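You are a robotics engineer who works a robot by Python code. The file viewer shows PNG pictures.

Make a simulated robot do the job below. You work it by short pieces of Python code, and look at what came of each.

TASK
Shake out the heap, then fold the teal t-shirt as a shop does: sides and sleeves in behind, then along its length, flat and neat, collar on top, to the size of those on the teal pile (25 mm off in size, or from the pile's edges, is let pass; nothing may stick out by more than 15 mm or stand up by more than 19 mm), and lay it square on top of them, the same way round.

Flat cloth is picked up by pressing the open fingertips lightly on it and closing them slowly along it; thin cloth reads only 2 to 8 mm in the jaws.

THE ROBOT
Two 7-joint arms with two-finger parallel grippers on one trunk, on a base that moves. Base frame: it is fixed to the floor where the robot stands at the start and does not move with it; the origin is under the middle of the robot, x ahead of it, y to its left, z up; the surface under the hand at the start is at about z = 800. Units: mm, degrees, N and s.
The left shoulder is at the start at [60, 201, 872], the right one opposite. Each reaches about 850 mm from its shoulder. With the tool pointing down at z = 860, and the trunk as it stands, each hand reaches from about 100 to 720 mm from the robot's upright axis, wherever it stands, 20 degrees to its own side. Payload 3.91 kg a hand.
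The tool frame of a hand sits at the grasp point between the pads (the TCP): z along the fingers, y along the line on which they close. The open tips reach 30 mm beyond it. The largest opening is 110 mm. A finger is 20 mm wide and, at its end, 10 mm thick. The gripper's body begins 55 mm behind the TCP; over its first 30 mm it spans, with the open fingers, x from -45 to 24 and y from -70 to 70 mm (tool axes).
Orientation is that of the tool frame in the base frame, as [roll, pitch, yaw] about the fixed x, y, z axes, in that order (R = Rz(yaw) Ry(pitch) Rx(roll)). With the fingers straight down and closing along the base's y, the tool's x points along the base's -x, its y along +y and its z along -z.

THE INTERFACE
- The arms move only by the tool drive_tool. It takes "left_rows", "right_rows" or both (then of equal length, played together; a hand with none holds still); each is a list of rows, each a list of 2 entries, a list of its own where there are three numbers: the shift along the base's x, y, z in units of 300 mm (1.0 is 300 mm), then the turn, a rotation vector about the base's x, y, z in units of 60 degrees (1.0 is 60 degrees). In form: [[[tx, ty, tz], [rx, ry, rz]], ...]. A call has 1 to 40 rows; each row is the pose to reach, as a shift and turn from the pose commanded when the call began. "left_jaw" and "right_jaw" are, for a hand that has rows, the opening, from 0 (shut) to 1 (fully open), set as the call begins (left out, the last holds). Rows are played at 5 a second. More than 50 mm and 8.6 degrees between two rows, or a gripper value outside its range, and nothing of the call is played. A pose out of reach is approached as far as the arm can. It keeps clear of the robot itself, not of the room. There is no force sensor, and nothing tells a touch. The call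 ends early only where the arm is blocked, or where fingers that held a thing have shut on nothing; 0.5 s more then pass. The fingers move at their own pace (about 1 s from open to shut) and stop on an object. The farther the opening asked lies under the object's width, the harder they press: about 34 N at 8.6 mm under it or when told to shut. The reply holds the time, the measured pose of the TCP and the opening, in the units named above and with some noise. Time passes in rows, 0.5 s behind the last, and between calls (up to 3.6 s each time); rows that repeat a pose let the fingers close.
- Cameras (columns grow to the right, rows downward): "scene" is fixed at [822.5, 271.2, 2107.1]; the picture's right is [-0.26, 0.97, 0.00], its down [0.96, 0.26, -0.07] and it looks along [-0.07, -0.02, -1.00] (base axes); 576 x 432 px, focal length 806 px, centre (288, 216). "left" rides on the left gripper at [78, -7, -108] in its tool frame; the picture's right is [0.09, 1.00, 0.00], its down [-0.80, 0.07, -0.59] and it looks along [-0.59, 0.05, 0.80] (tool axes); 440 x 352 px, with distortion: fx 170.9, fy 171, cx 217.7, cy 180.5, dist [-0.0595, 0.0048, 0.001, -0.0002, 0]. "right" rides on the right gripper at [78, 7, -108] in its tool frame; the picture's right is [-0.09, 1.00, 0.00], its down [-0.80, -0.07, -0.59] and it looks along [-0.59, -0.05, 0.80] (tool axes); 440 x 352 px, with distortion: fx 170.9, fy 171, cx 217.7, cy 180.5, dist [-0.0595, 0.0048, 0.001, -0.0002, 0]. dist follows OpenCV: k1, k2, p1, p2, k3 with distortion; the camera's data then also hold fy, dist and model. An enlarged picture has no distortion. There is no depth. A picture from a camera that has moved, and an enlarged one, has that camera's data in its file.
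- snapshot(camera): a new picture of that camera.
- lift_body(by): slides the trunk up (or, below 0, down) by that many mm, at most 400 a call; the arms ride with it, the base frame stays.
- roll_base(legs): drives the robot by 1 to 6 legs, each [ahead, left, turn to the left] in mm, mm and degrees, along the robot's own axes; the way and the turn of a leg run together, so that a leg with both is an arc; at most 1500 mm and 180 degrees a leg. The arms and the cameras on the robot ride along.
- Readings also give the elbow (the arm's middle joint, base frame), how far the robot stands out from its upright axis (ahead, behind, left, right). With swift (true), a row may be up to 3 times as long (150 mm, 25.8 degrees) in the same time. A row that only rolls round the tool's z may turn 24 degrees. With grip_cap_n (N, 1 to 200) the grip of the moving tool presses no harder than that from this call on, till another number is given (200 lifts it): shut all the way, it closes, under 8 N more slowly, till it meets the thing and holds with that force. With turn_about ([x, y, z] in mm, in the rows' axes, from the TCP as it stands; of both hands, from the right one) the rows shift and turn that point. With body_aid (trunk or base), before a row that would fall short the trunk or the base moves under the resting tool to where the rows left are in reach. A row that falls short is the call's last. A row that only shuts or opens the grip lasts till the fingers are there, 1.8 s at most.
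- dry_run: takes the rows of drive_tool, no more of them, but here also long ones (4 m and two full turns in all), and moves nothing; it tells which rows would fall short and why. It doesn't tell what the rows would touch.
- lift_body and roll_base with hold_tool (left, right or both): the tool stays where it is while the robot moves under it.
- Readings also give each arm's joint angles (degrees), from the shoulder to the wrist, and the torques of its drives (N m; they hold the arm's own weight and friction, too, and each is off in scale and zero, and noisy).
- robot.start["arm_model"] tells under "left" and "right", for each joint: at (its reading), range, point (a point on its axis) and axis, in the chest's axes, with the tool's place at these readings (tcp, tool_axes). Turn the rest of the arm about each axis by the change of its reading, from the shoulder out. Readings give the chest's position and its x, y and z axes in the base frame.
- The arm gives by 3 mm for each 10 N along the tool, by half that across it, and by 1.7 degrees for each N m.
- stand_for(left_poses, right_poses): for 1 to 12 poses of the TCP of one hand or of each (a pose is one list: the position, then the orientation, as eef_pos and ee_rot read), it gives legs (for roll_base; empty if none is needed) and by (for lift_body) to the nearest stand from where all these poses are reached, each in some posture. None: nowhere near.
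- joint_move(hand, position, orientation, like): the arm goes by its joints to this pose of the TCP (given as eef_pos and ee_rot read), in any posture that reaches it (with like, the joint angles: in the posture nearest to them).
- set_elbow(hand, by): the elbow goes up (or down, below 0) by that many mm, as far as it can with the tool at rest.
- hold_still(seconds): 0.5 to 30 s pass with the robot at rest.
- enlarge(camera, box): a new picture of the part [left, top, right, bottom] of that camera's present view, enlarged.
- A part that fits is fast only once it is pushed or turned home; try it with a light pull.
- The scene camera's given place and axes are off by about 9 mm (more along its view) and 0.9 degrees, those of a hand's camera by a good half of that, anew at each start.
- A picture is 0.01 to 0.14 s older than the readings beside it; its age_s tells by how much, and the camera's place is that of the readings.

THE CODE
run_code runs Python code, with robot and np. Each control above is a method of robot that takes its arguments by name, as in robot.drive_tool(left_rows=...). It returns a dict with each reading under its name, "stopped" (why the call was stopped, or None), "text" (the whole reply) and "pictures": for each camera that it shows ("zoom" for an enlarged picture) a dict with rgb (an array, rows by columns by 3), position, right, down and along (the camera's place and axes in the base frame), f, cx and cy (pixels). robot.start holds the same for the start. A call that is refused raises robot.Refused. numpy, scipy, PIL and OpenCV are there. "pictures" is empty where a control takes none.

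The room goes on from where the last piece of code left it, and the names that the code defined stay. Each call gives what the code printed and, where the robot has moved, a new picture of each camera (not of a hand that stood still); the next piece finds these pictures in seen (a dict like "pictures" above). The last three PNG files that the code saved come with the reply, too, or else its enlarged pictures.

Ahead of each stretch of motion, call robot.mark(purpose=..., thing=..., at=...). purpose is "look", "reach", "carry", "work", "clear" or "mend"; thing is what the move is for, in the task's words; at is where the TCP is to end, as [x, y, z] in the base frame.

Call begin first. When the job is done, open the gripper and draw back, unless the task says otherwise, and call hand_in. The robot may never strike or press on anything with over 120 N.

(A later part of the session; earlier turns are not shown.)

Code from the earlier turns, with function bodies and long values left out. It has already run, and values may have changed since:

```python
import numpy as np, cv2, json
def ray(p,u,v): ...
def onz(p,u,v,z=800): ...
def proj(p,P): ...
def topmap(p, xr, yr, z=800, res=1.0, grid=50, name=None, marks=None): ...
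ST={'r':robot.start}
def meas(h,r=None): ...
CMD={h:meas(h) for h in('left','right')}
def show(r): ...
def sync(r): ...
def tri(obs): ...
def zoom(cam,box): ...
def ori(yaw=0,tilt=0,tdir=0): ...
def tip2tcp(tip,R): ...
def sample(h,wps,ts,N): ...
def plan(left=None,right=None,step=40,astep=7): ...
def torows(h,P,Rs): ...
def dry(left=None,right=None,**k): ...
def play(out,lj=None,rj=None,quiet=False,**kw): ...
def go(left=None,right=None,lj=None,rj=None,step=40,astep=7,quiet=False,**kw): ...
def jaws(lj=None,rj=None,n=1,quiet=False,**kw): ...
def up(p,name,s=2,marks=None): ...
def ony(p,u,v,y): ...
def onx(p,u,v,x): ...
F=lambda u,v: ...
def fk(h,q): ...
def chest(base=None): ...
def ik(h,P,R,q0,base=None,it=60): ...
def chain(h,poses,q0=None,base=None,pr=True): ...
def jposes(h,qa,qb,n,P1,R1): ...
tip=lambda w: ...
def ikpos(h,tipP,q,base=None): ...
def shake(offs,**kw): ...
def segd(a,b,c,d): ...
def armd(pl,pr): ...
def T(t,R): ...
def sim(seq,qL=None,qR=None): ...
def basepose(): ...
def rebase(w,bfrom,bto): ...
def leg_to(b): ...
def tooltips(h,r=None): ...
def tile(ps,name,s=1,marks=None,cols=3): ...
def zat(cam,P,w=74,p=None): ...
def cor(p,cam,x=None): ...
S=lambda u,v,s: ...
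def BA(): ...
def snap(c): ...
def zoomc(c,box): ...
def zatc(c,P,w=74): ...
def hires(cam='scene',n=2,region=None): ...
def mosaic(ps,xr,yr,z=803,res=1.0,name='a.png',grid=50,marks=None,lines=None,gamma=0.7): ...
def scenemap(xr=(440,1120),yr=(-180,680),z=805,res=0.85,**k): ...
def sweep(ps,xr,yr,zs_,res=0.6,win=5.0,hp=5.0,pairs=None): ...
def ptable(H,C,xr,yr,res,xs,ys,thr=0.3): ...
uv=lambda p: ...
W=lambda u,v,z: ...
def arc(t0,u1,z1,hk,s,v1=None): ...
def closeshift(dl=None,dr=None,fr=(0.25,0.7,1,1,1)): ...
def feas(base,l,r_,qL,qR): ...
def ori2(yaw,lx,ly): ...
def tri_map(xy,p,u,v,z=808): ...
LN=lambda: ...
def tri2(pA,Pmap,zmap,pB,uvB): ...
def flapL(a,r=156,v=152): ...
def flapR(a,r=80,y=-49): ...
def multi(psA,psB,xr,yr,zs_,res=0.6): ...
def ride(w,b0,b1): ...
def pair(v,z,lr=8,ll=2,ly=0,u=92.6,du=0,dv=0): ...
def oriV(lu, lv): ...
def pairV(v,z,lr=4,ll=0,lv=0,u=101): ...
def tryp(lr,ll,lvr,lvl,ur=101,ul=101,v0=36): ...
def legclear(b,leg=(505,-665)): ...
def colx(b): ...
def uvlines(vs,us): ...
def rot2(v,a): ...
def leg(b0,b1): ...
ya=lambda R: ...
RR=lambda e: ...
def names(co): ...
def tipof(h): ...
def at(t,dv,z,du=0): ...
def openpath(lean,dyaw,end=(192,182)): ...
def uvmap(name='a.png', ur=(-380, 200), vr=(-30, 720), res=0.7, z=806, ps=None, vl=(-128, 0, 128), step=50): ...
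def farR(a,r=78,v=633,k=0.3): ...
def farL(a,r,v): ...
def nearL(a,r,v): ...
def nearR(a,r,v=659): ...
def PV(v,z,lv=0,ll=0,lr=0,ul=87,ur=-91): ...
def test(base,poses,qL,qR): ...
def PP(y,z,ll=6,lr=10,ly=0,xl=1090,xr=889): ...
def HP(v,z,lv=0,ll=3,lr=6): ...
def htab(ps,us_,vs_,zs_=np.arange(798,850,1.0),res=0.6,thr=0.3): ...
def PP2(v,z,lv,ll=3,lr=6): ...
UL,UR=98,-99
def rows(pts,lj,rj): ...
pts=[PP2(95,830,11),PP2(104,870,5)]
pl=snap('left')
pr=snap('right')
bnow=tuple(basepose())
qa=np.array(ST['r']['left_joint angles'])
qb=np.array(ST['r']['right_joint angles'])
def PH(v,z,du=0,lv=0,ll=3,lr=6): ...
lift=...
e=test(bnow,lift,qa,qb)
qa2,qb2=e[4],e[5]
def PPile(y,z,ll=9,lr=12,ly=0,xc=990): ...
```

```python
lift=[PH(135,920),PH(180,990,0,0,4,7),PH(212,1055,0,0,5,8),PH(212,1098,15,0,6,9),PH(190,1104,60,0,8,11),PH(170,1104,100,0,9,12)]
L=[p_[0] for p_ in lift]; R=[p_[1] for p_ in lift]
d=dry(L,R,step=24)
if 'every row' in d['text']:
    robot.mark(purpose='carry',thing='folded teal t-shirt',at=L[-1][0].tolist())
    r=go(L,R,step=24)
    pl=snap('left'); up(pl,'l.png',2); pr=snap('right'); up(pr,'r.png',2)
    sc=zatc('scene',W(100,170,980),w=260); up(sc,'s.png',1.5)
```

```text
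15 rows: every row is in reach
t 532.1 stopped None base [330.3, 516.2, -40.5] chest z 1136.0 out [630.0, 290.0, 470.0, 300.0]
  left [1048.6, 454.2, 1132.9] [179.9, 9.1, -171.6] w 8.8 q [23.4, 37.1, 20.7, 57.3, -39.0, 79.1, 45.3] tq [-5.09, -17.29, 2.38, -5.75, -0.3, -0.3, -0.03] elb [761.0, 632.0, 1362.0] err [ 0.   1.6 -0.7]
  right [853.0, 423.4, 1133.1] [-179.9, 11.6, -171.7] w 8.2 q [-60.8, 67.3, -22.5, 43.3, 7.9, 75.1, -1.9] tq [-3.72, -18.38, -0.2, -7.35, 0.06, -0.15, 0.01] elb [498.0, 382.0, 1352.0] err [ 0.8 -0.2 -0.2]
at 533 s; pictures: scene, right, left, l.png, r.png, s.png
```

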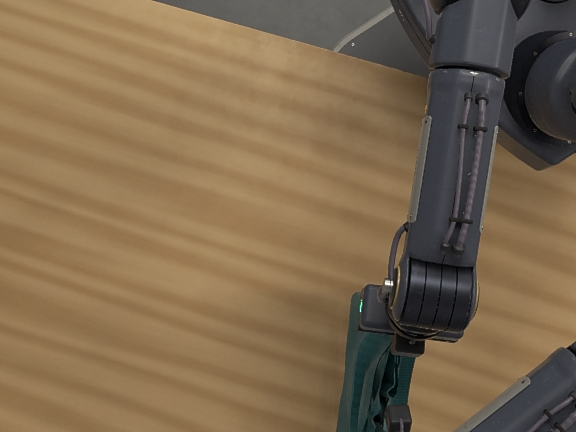

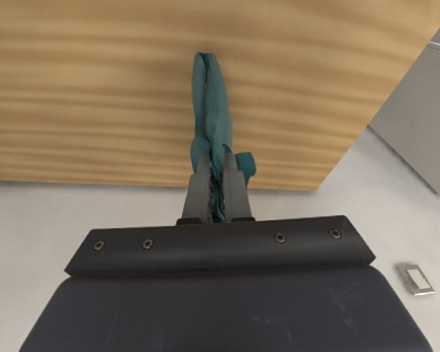

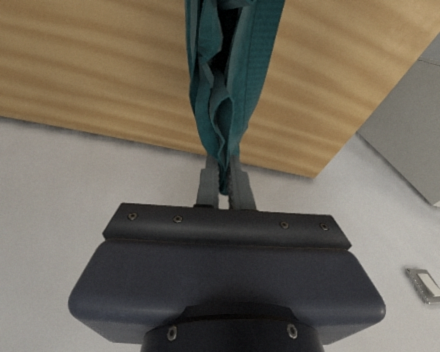

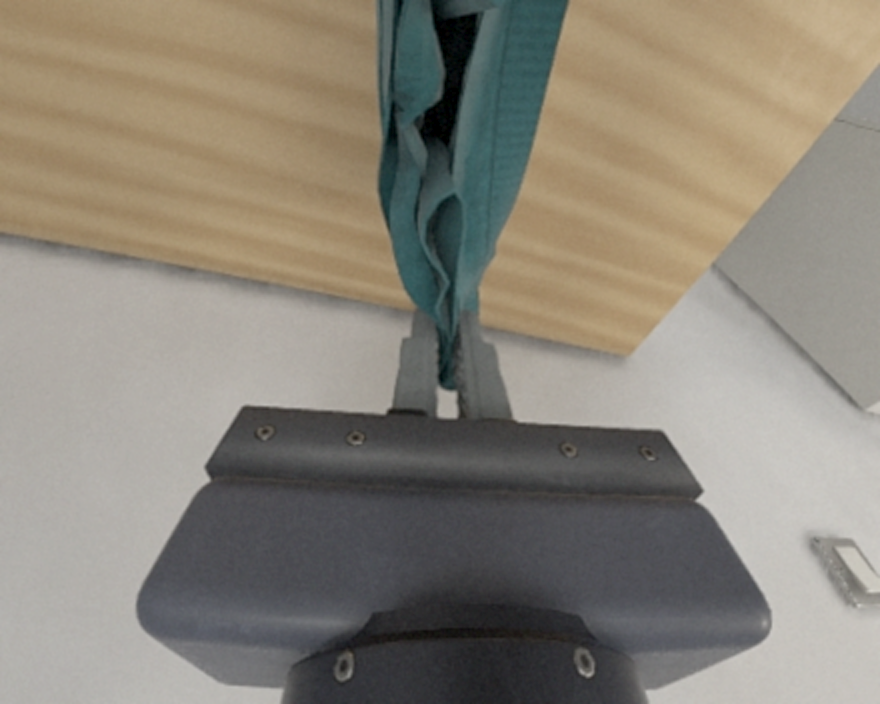

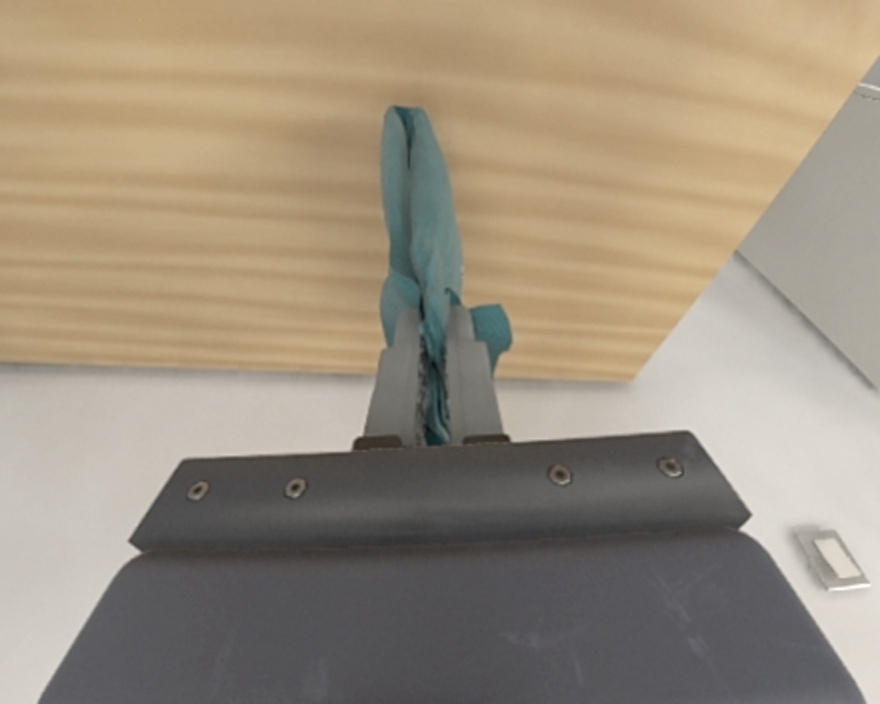

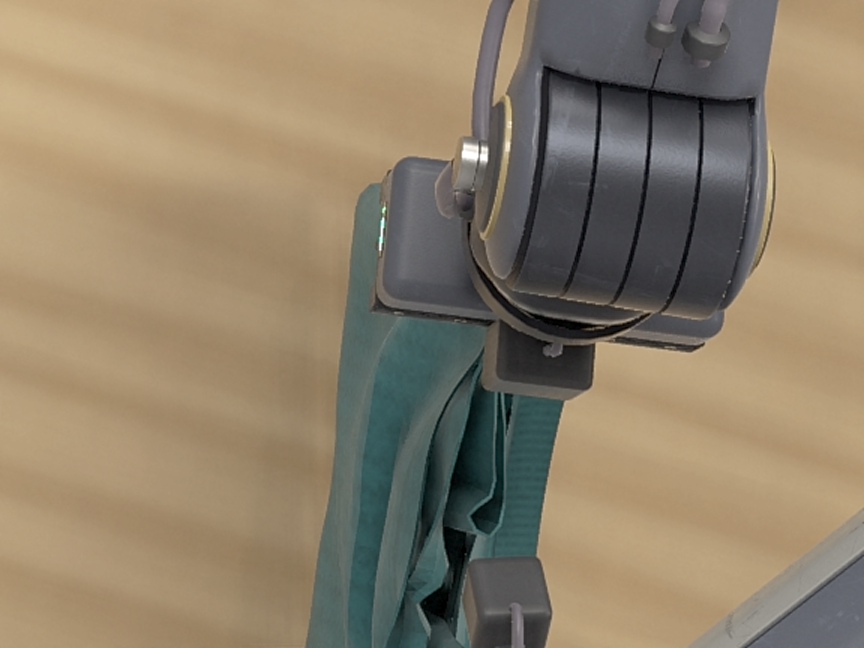

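```python
bP1=(379,-135,-48.9)
print(leg_to(bP1),colx(bP1))
robot.mark(purpose='carry',thing='folded teal t-shirt',at=[1080,-301,1133])
r=robot.roll_base(legs=[leg_to(bP1)]); sync(r); show(r); print(basepose(),colx(basepose()))
print(tipof('left'),tipof('right'))
pl=snap('left'); up(pl,'l.png',2); pr=snap('right'); up(pr,'r.png',2)
_=mosaic([pr],(780,1180),(-720,-200),z=855,res=0.55,name='p.png')
```

```text
[493.1080615709151, -429.00139516397155, -8.399999999999999] 425.5923211487213
t 537.4 stopped None base [372.2, -138.2, -49.4] chest z 1135.9 out [630.0, 290.0, 470.0, 300.0]
  left [1070.2, -307.4, 1133.0] [179.9, 9.1, 179.9] w 8.8 q [23.3, 37.1, 20.7, 57.2, -39.0, 79.1, 45.5] tq [-4.64, -16.54, 2.52, -5.76, -0.21, -0.2, -0.12] elb [813.0, -88.0, 1362.0] err [0. 0. 0.]
  right [872.4, -307.7, 1132.7] [-179.9, 12.1, 179.8] w 8.2 q [-61.0, 66.9, -22.5, 44.0, 7.9, 74.3, -1.9] tq [-3.47, -18.42, -0.11, -7.34, 0.01, -0.12, 0.14] elb [515.0, -295.0, 1354.0] err [0. 0. 0.]
[ 372.2 -138.2  -49.4] 419.492648527494
[1074.94481895 -307.35592135 1103.37763091] [ 878.68832623 -307.77431066 1103.36654757]
at 538 s; pictures: scene, right, left, l.png, r.png, p.png
```

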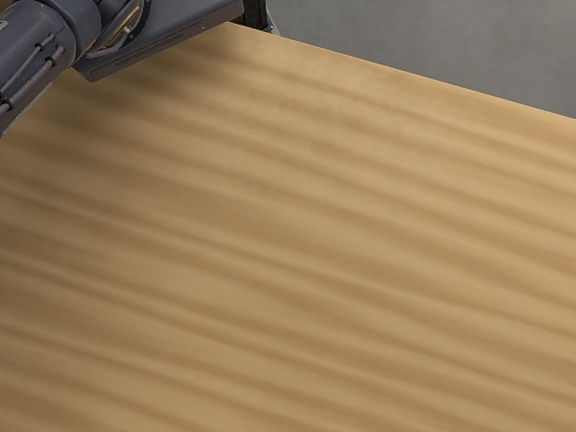

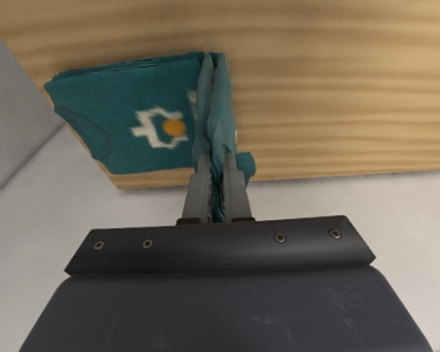

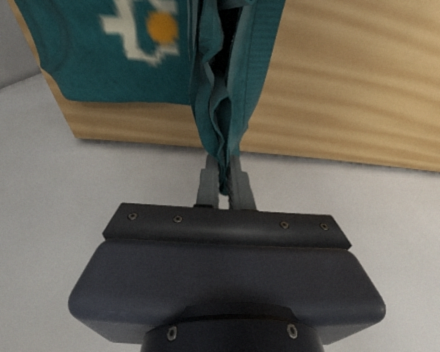

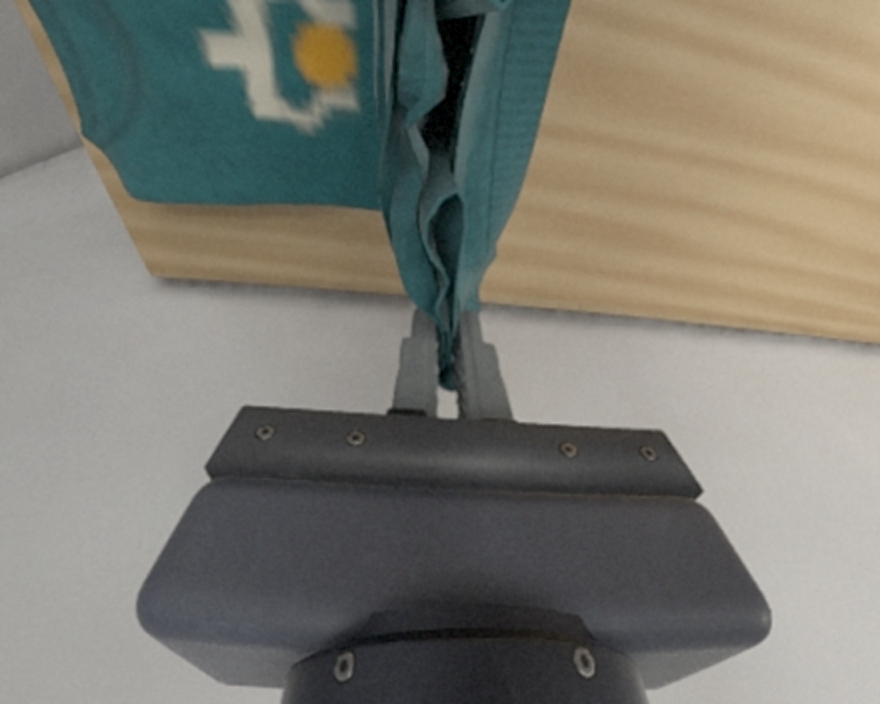

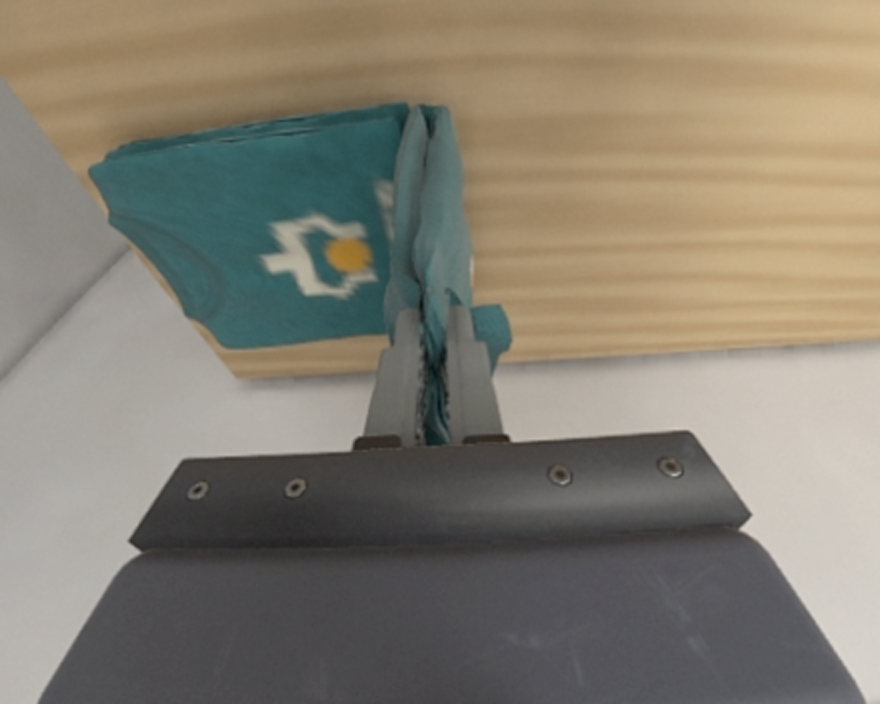

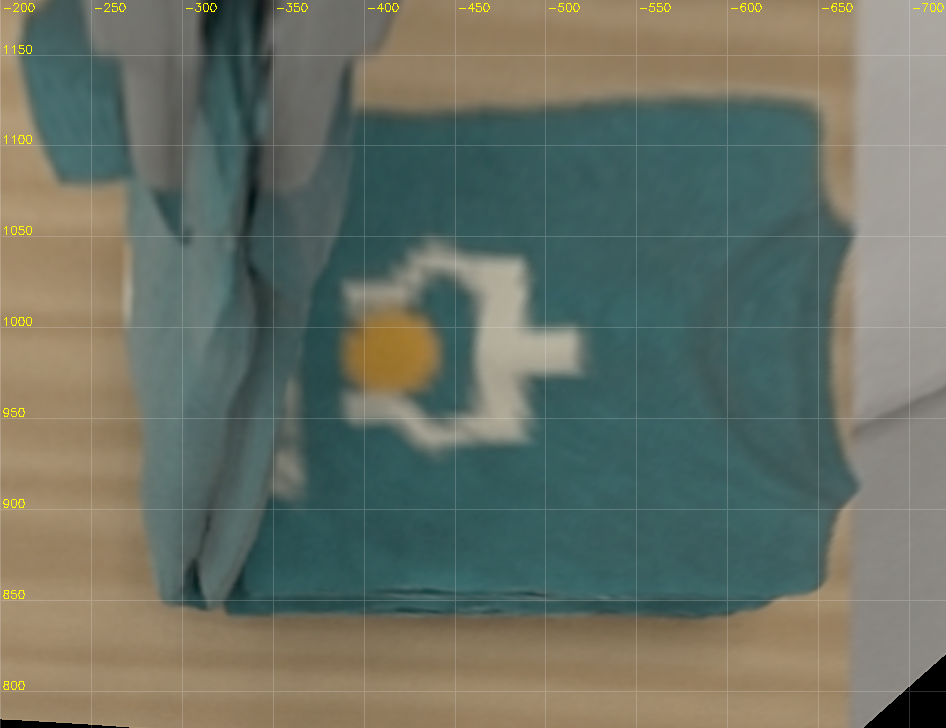

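```python
def PPile(y,z,ll=9,lr=12,ly=0,xc=988.5): return T(np.array([xc+98.3,y,z*1.]),ori2(0,ll,ly)),T(np.array([xc-98.3,y,z*1.]),ori2(0,lr,ly))
pts=[PPile(-308,1095),PPile(-318,1085),PPile(-345,1078),PPile(-380,1060,10),PPile(-418,1034,11),PPile(-446,1008,12)]
L=[p_[0] for p_ in pts]; R=[p_[1] for p_ in pts]
print(test(tuple(basepose()),pts,np.array(ST['r']['left_joint angles']),np.array(ST['r']['right_joint angles']))[:4])
d=dry(L,R,step=16)
if 'every row' in d['text']:
    robot.mark(purpose='carry',thing='folded teal t-shirt',at=L[-1][0].tolist())
    r=go(L,R,step=16)
    pl=snap('left'); up(pl,'l.png',2); pr=snap('right'); up(pr,'r.png',2)
```

```text
(0, 139, 31, 38)
12 rows: every row is in reach
t 542.0 stopped None base [372.1, -138.1, -49.4] chest z 1136.0 out [740.0, 290.0, 390.0, 300.0]
  left [1080.4, -445.4, 1037.5] [179.9, 12.1, 179.9] w 8.8 q [10.6, 61.2, 15.8, 35.2, -43.6, 76.7, 51.3] tq [-5.99, -19.92, 1.94, -5.44, -0.22, -0.37, -0.08] elb [834.0, -207.0, 1270.0] err [-0.2  0.6  0.2]
  right [883.6, -445.7, 1036.6] [-179.9, 12.1, 179.9] w 8.2 q [-45.6, 72.7, -20.9, 44.0, 7.2, 65.0, -14.9] tq [-5.18, -19.36, -0.41, -6.92, -0.08, -0.15, 0.17] elb [542.0, -370.0, 1310.0] err [-0.4  0.3 -0.7]
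at 542 s; pictures: scene, right, left, l.png, r.png
```

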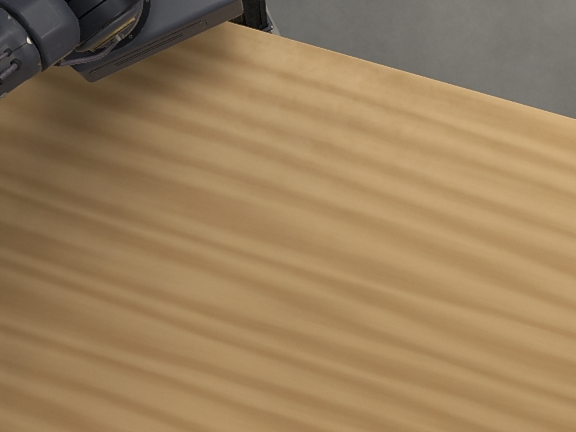

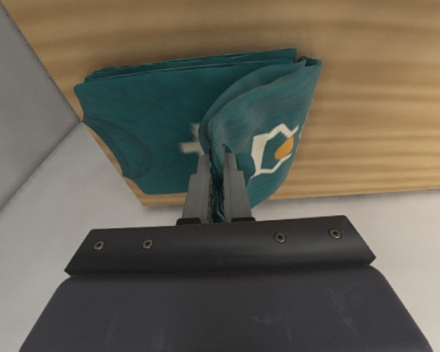

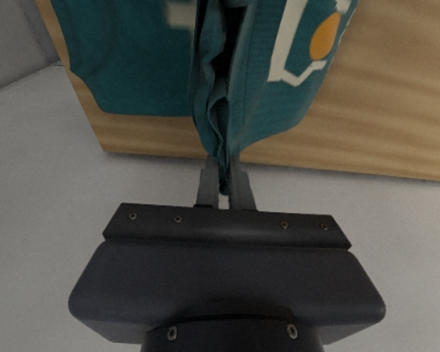

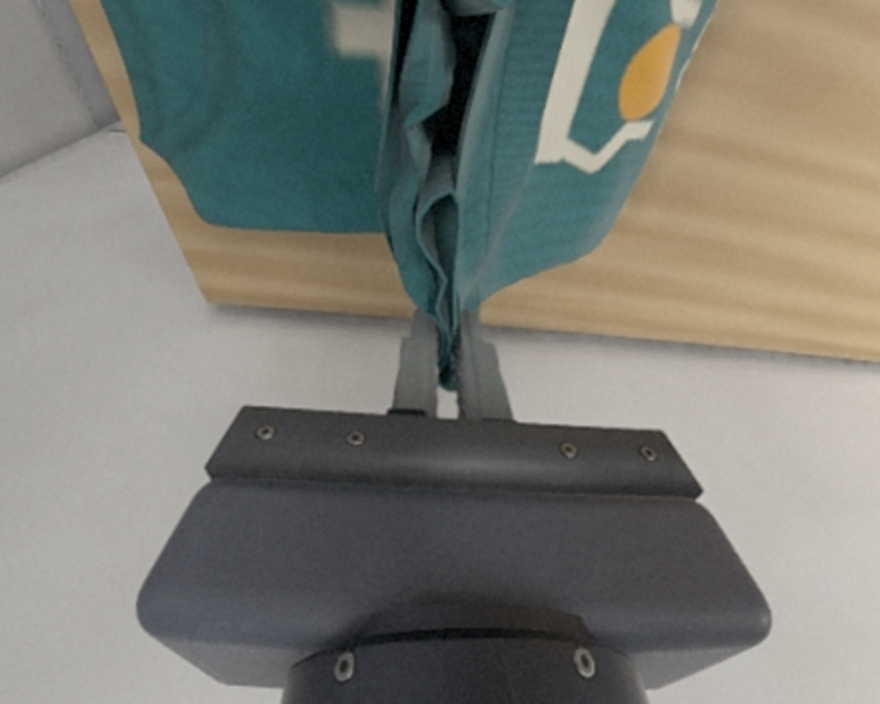

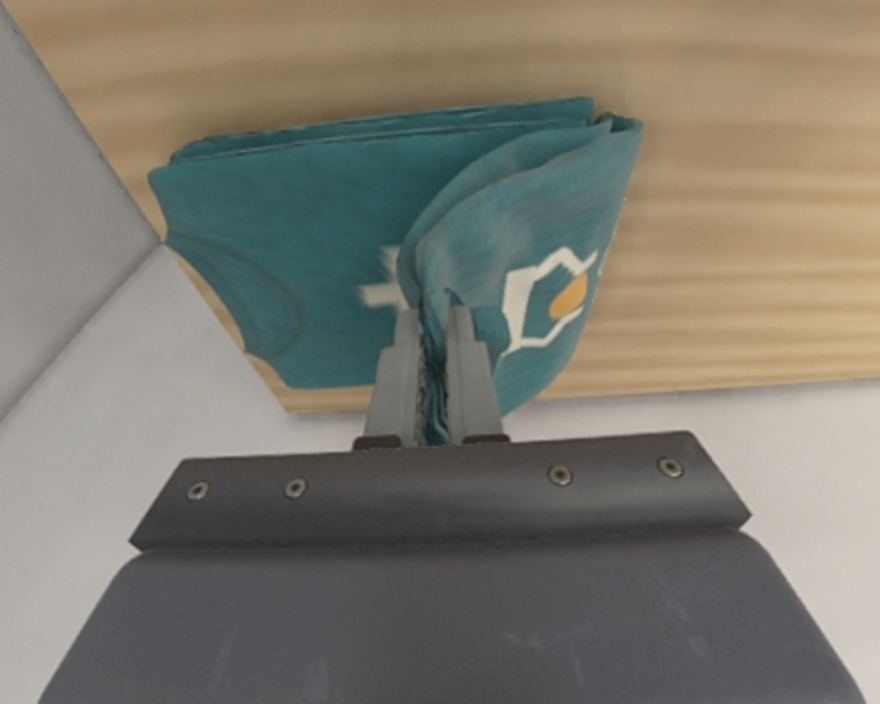

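```python
bP2=(376,-370,-48.9); print(leg_to(bP2),colx(bP2),legclear(bP2))
robot.mark(purpose='carry',thing='folded teal t-shirt',at=CMD['left'][0].tolist())
r=robot.roll_base(legs=[leg_to(bP2)],hold_tool='both'); sync(r); show(r); print(basepose(),colx(basepose()),legclear(basepose()))
print(tipof('left'),tipof('right'))
pts=[PPile(-475,982,10,11),PPile(-505,950,9,10),PPile(-535,920,8,10),PPile(-556,900,7,10)]
L=[p_[0] for p_ in pts]; R=[p_[1] for p_ in pts]
print(test(tuple(basepose()),pts,np.array(ST['r']['left_joint angles']),np.array(ST['r']['right_joint angles']))[:4])
d=dry(L,R,step=16)
```

```text
[177.96633368577764, -148.73179033258035, 0.5] 422.5923211487213 85.10260743642152
t 547.2 stopped None base [374.0, -369.6, -48.8] chest z 1135.3 out [570.0, 290.0, 530.0, 290.0]
  left [1079.5, -441.6, 1037.5] [-180.0, 11.9, 180.0] w 8.8 q [35.8, 32.6, 17.1, 77.8, -39.5, 56.9, 42.9] tq [-4.38, -16.42, 3.04, -5.23, -0.16, -0.18, -0.07] elb [810.0, -264.0, 1367.0] err [0. 0. 0.]
  right [883.0, -442.2, 1036.5] [-179.9, 12.1, -179.6] w 8.2 q [-67.7, 75.8, -21.2, 47.9, 9.3, 63.3, 5.8] tq [-3.14, -20.04, -0.66, -6.46, -0.05, -0.24, 0.11] elb [536.0, -472.0, 1317.0] err [0. 0. 0.]
[ 374.  -369.6  -48.8] 420.4518281792633 86.55168336334413
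[1085.68612556 -441.6        1008.14473045] [ 889.2887596  -442.20845659 1007.16654757]
(0, 145, 59, 48)
10 rows: every row is in reach
at 547 s; pictures: scene, right, left
```

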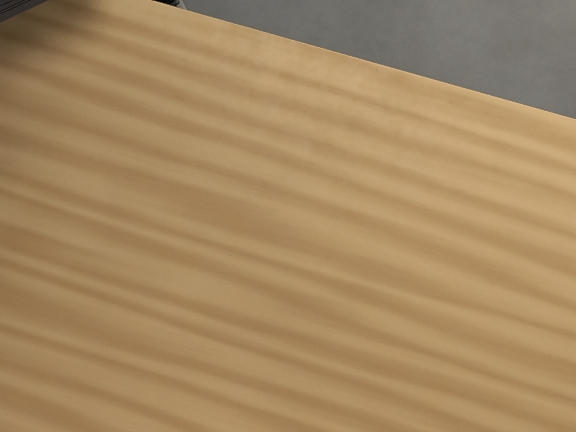

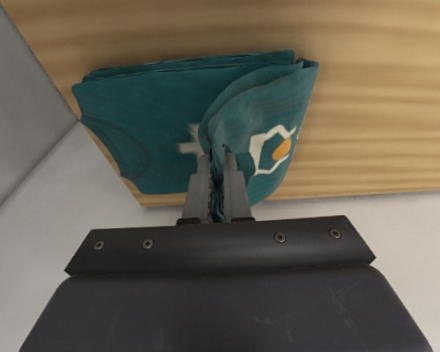

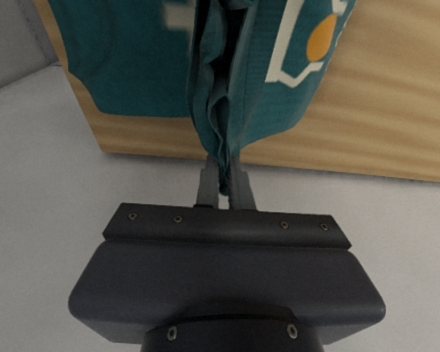

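```python
pts=[PPile(-475,982,10,11,3),PPile(-505,952,9,10,7),PPile(-535,922,9,10,11),PPile(-558,902,9,10,14)]
L=[p_[0] for p_ in pts]; R=[p_[1] for p_ in pts]
d=dry(L,R,step=16)
if 'every row' in d['text']:
    robot.mark(purpose='carry',thing='folded teal t-shirt',at=L[-1][0].tolist())
    r=go(L,R,step=16)
    pl=snap('left'); up(pl,'l.png',2); pr=snap('right'); up(pr,'r.png',2)
    _=mosaic([pr],(780,1180),(-720,-220),z=868,res=0.55,name='p.png')
```

```text
11 rows: every row is in reach
t 550.1 stopped None base [374.0, -369.4, -48.8] chest z 1135.4 out [680.0, 290.0, 440.0, 300.0]
  left [1082.1, -565.4, 930.6] [166.1, 8.7, 179.0] w 8.8 q [17.5, 61.2, 8.7, 51.4, -46.8, 70.8, 53.8] tq [-5.92, -19.52, 2.02, -5.09, -0.33, -0.06, -0.05] elb [855.0, -403.0, 1258.0] err [-0.1 -0.2 -0.2]
  right [884.7, -564.9, 930.8] [165.8, 9.5, 178.5] w 8.2 q [-45.5, 80.8, -12.1, 49.6, 14.6, 56.1, -13.9] tq [-4.81, -19.88, 0.83, -6.25, 0.18, 0.04, 0.16] elb [569.0, -588.0, 1268.0] err [-0.4  0.3  0.1]
at 550 s; pictures: scene, right, left, l.png, r.png, p.png
```

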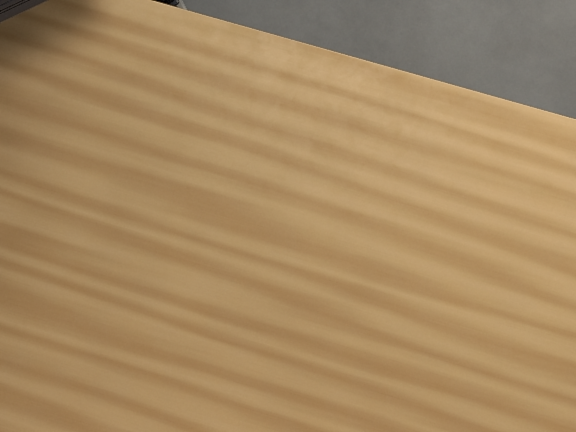

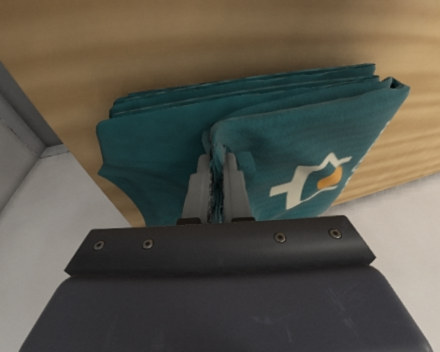

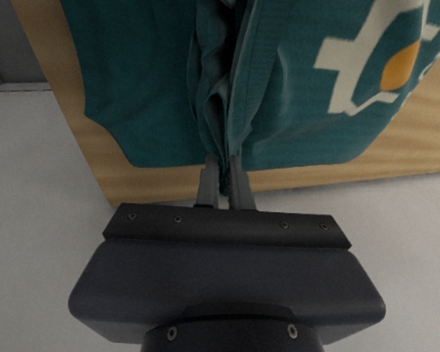

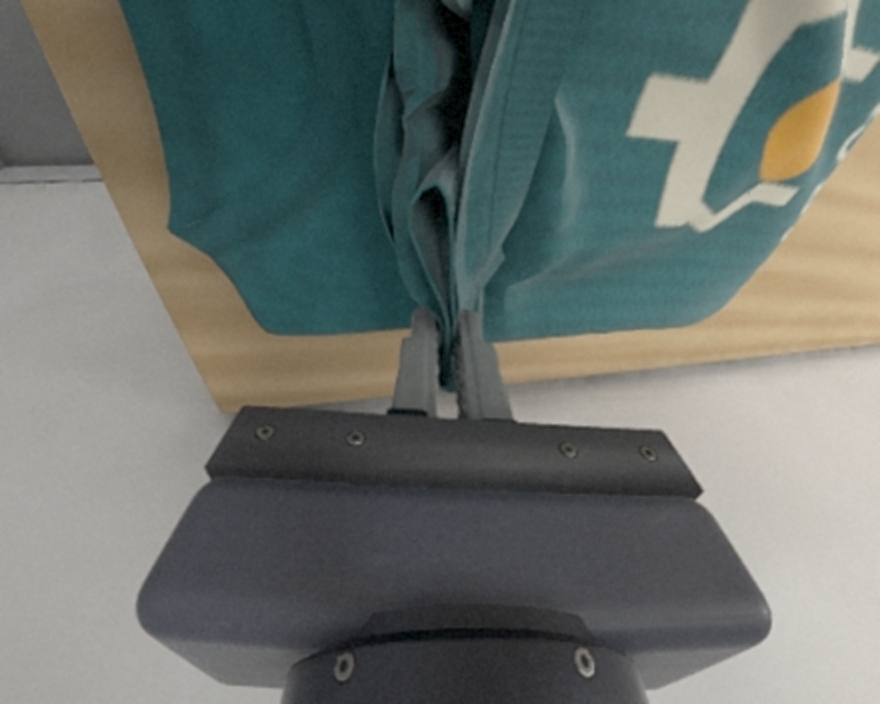

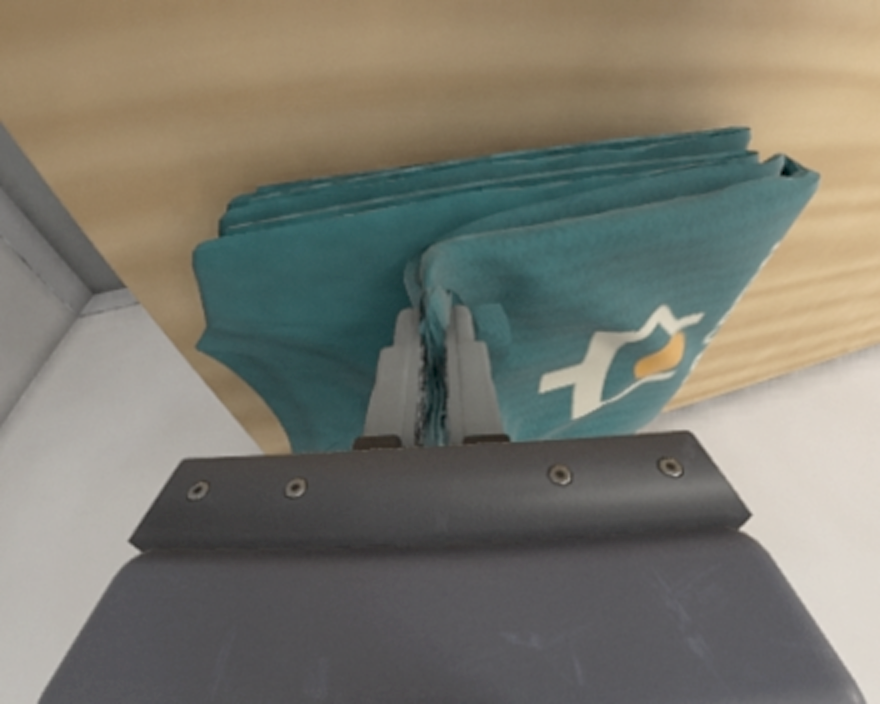

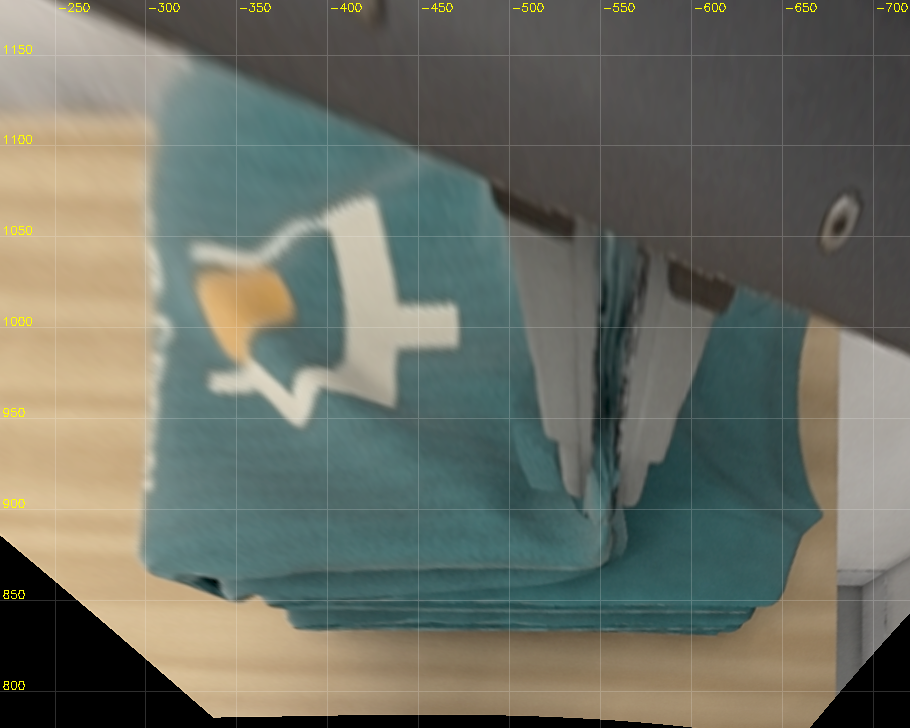

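```python
zl=zatc('left',np.array([1010,-420,880]),w=170); up(zl,'l.png',2)
zr=zatc('right',np.array([950,-400,880]),w=200); up(zr,'r.png',2)
zs_=np.arange(850,925,1.0)
o=sweep([zl,zr],(860,1130),(-540,-290),zs_,res=0.7)
ptable(o[0],o[1],(860,1130),(-540,-290),0.7,np.arange(1110,870,-15),np.arange(-305,-535,-15))
```

```text
x\y   -305  -320  -335  -350  -365  -380  -395  -410  -425  -440  -455  -470  -485  -500  -515  -530
1110     .   856   852   851     .     .     .     .     .     .     .   855     .     .     .     .
1095   875   856   853   871   870   868   865   879   875   864   865   861   859     .     .     .
1080   898   906   899   900   896   893   882   883     .     .   855   851   860     .     .     .
1065   892   892   892   892   896   877   893   895   887   879   855     .   862   907   906     .
1050   894   894   894   895   917   913   876   878   884   883   870   886   870   924   922   921
1035   905   871   878   879   877   878   879   865   882   876   907   903   880   857   918   924
1020   896   896   896   910   879   850   880   870   876   871   877   889   876   859   884     .
1005   894   892   910   910   910   918   879   866   874   873   874   874   875   913   879     .
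 990   881   884   872   873   914   884   906   872   874   886   875   875   874   874   852   899
 975   857   856   887   875   876   870   877   912   906   907   875   876   896   912   852   877
 960     .     .   850   854   877   879   881   884   884   886   900   912   872     .     .     .
 945     .     .   851   861     .     .     .     .     .     .     .     .     .     .     .     .
 930     .     .     .     .     .     .     .     .     .     .     .     .     .     .     .     .
 915     .     .     .     .     .     .     .     .     .     .     .     .     .     .     .     .
 900     .     .     .     .     .     .     .     .     .     .     .     .     .     .     .     .
 885     .     .     .     .     .     .     .     .     .     .     .     .     .     .     .     .
at 550 s; pictures: l.png, r.png
```

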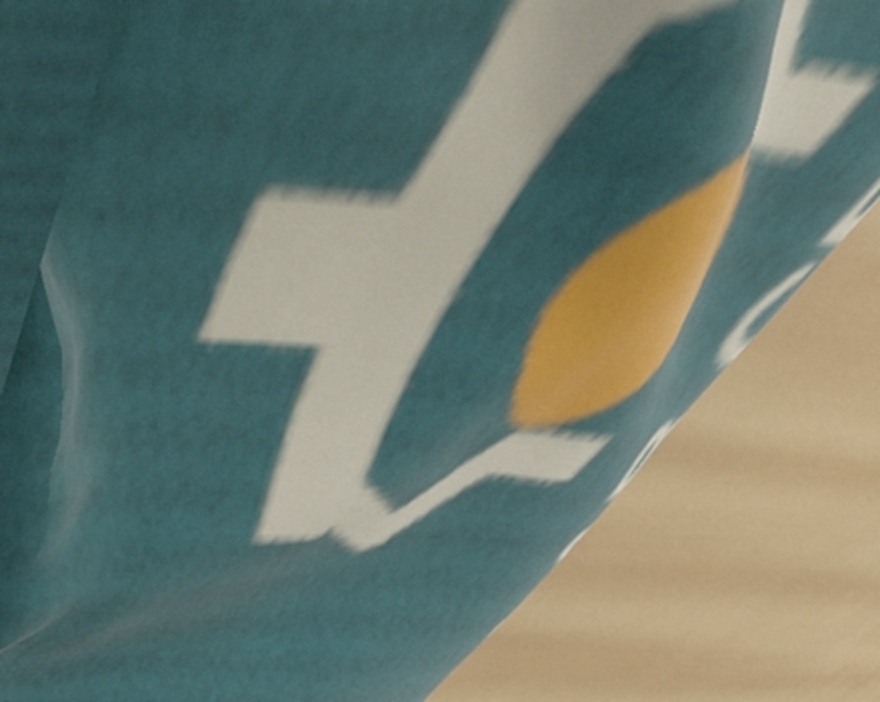

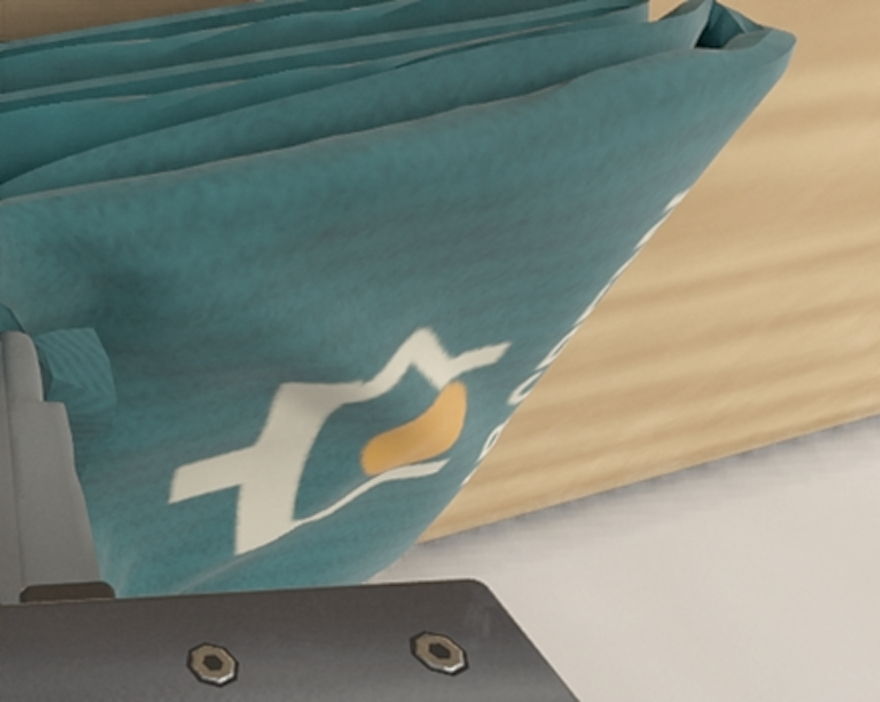

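```python
pts=[PPile(-572,893,9,10,14),PPile(-586,885,9,10,14)]
L=[p_[0] for p_ in pts]; R=[p_[1] for p_ in pts]
d=dry(L,R,step=10)
if 'every row' in d['text']:
    robot.mark(purpose='carry',thing='folded teal t-shirt',at=L[-1][0].tolist())
    r=go(L,R,step=10)
    pl=snap('left'); up(pl,'l.png',2); pr=snap('right'); up(pr,'r.png',2)
    zr=zatc('right',np.array([870,-350,860]),w=110); up(zr,'z.png',2)
```

```text
4 rows: every row is in reach
t 551.7 stopped None base [374.0, -369.4, -48.8] chest z 1135.4 out [700.0, 290.0, 430.0, 300.0]
  left [1081.4, -592.8, 913.9] [166.0, 8.7, 179.0] w 8.9 q [15.3, 66.8, 8.4, 44.3, -46.5, 72.6, 53.7] tq [-6.51, -19.41, 1.81, -4.92, -0.23, -0.24, -0.04] elb [854.0, -427.0, 1232.0] err [-0.8  0.4  0.1]
  right [884.6, -593.0, 913.4] [165.8, 9.6, 178.5] w 8.2 q [-42.1, 82.6, -11.9, 47.8, 14.2, 56.0, -16.7] tq [-4.67, -19.43, 0.53, -5.78, -0.06, -0.03, 0.13] elb [572.0, -605.0, 1254.0] err [-0.5  0.2 -0.3]
at 552 s; pictures: scene, right, left, l.png, r.png, z.png
```

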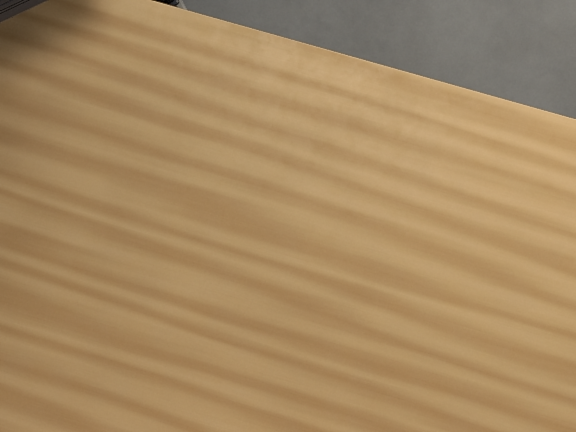

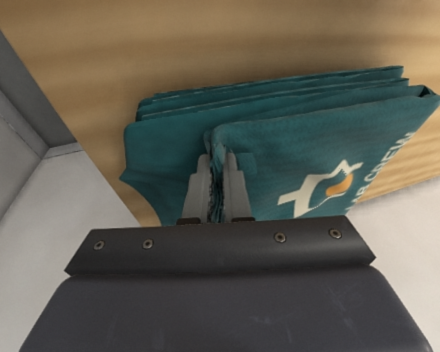

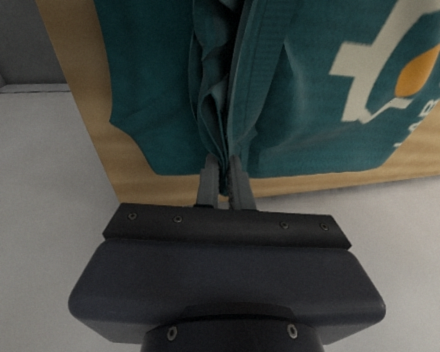

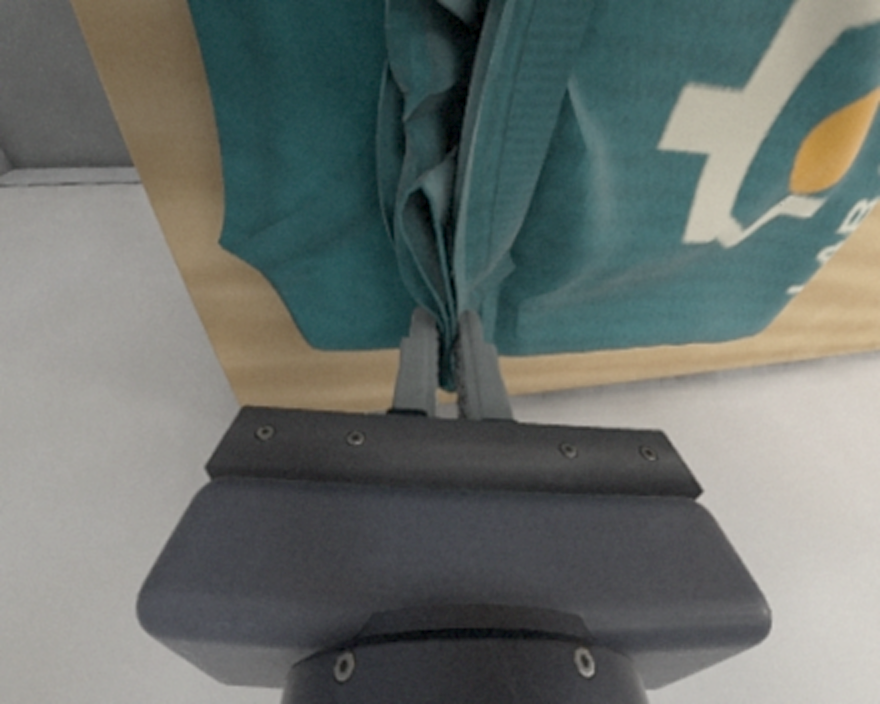

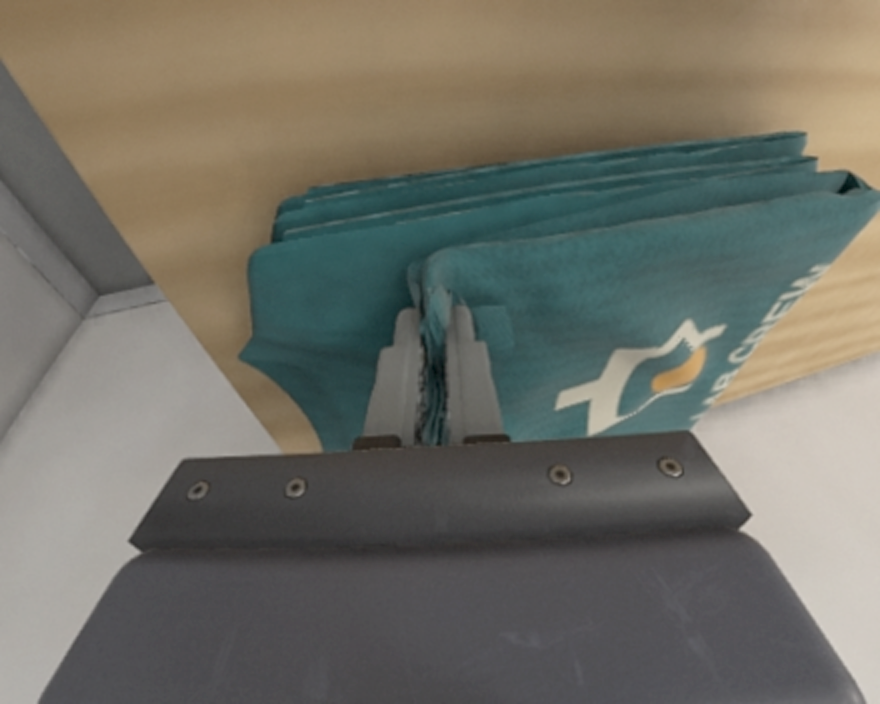

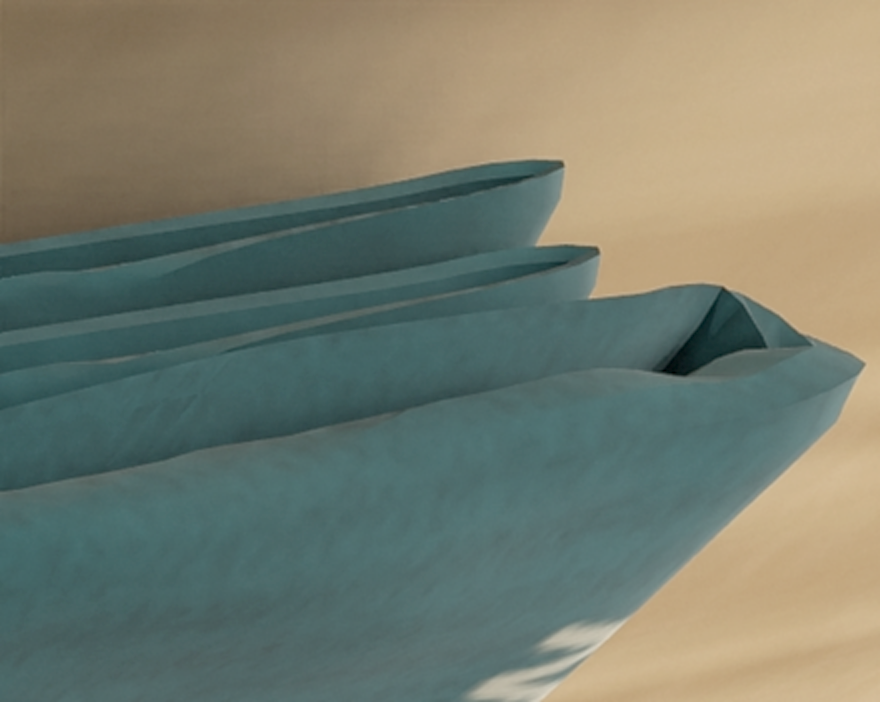

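```python
for n_,px,zz in [('3rd',(563,163),(806,812)),('2nd',(598,250),(826,832)),('low',(722,288),(858,862,866)),('mid',(812,345),(868,872,876)),('up',(865,365),(874,880,886))]:
    print(n_,[np.round(onz(zr,px[0]/2,px[1]/2,z_)).tolist() for z_ in zz])
zl=zatc('left',np.array([1030,-380,880]),w=130); up(zl,'l.png',2)
zr2=zatc('right',np.array([1000,-380,880]),w=130); up(zr2,'r.png',2)
print(zr['position'],zl['position'])
```

```text
3rd [[855.0, -288.0, 806.0], [853.0, -298.0, 812.0]]
2nd [[865.0, -295.0, 826.0], [863.0, -307.0, 832.0]]
low [[862.0, -316.0, 858.0], [860.0, -325.0, 862.0], [858.0, -333.0, 866.0]]
mid [[870.0, -301.0, 868.0], [868.0, -311.0, 872.0], [865.0, -320.0, 876.0]]
up [[872.0, -296.0, 874.0], [868.0, -311.0, 880.0], [864.0, -327.0, 886.0]]
[ 789.77063155 -608.96843631  996.14687832] [ 981.29664198 -629.83500817 1006.96455373]
at 552 s; pictures: l.png, r.png
```

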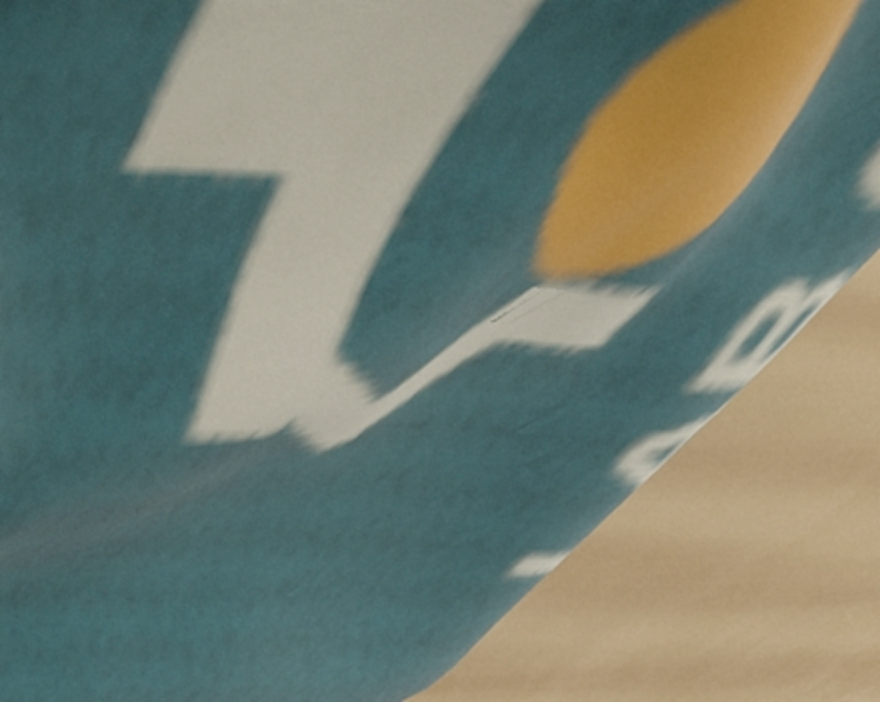

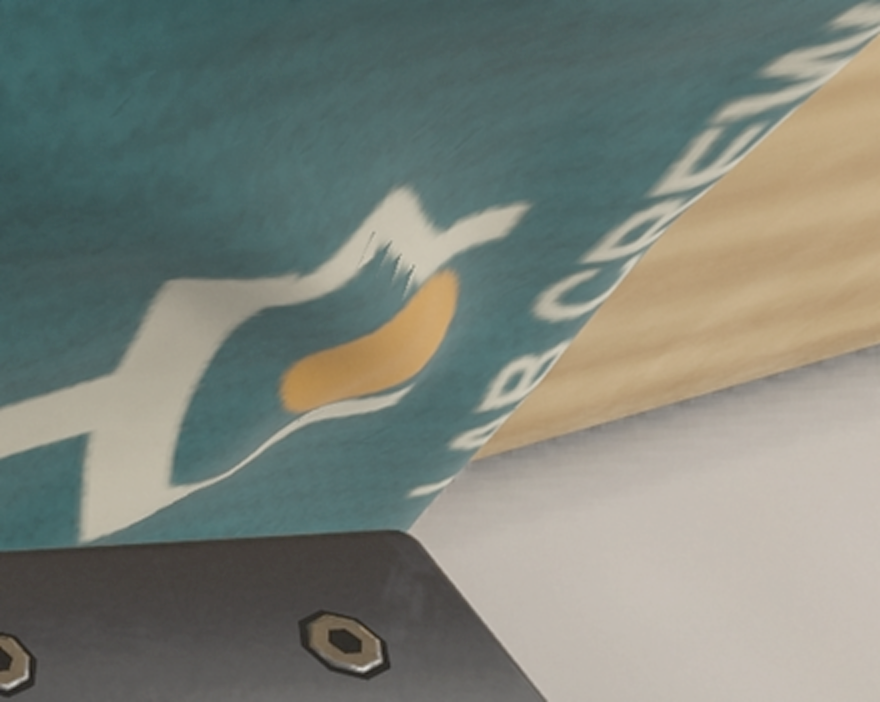

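```python
pts={'L top':((508,574),(409,495)),'B top':((690,388),(480,408)),'A top':((615,468),(451,446)),'bar far':((186,442),(80,542)),'stem far':((278,178),(92,432)),'inner':((338,357),(172,485)),'leg end':((657,290),(412,385)),'leg end2':((605,347),(400,403))}
for k,(a_,b_) in pts.items():
    print(k,tri([(zl,a_[0]/2,a_[1]/2),(zr2,b_[0]/2,b_[1]/2)]))
```

```text
L top (array([1075.9, -343.2,  883.8]), [1.4, 1.4])
B top (array([1032.4, -344.5,  883. ]), [1.4, 1.4])
A top (array([1049.1, -344.6,  884. ]), [1.4, 1.4])
bar far (array([1042.5, -466.3,  883.9]), [0.9, 0.9])
stem far (array([1004.6, -468.2,  873.5]), [1.5, 1.5])
inner (array([1028.1, -442.4,  882.1]), [1.1, 1.1])
leg end (array([1016. , -372.5,  879.1]), [1.3, 1.3])
leg end2 (array([1026.9, -369. ,  877.6]), [1.5, 1.5])
at 552 s; pictures: none, as the robot has not moved
```

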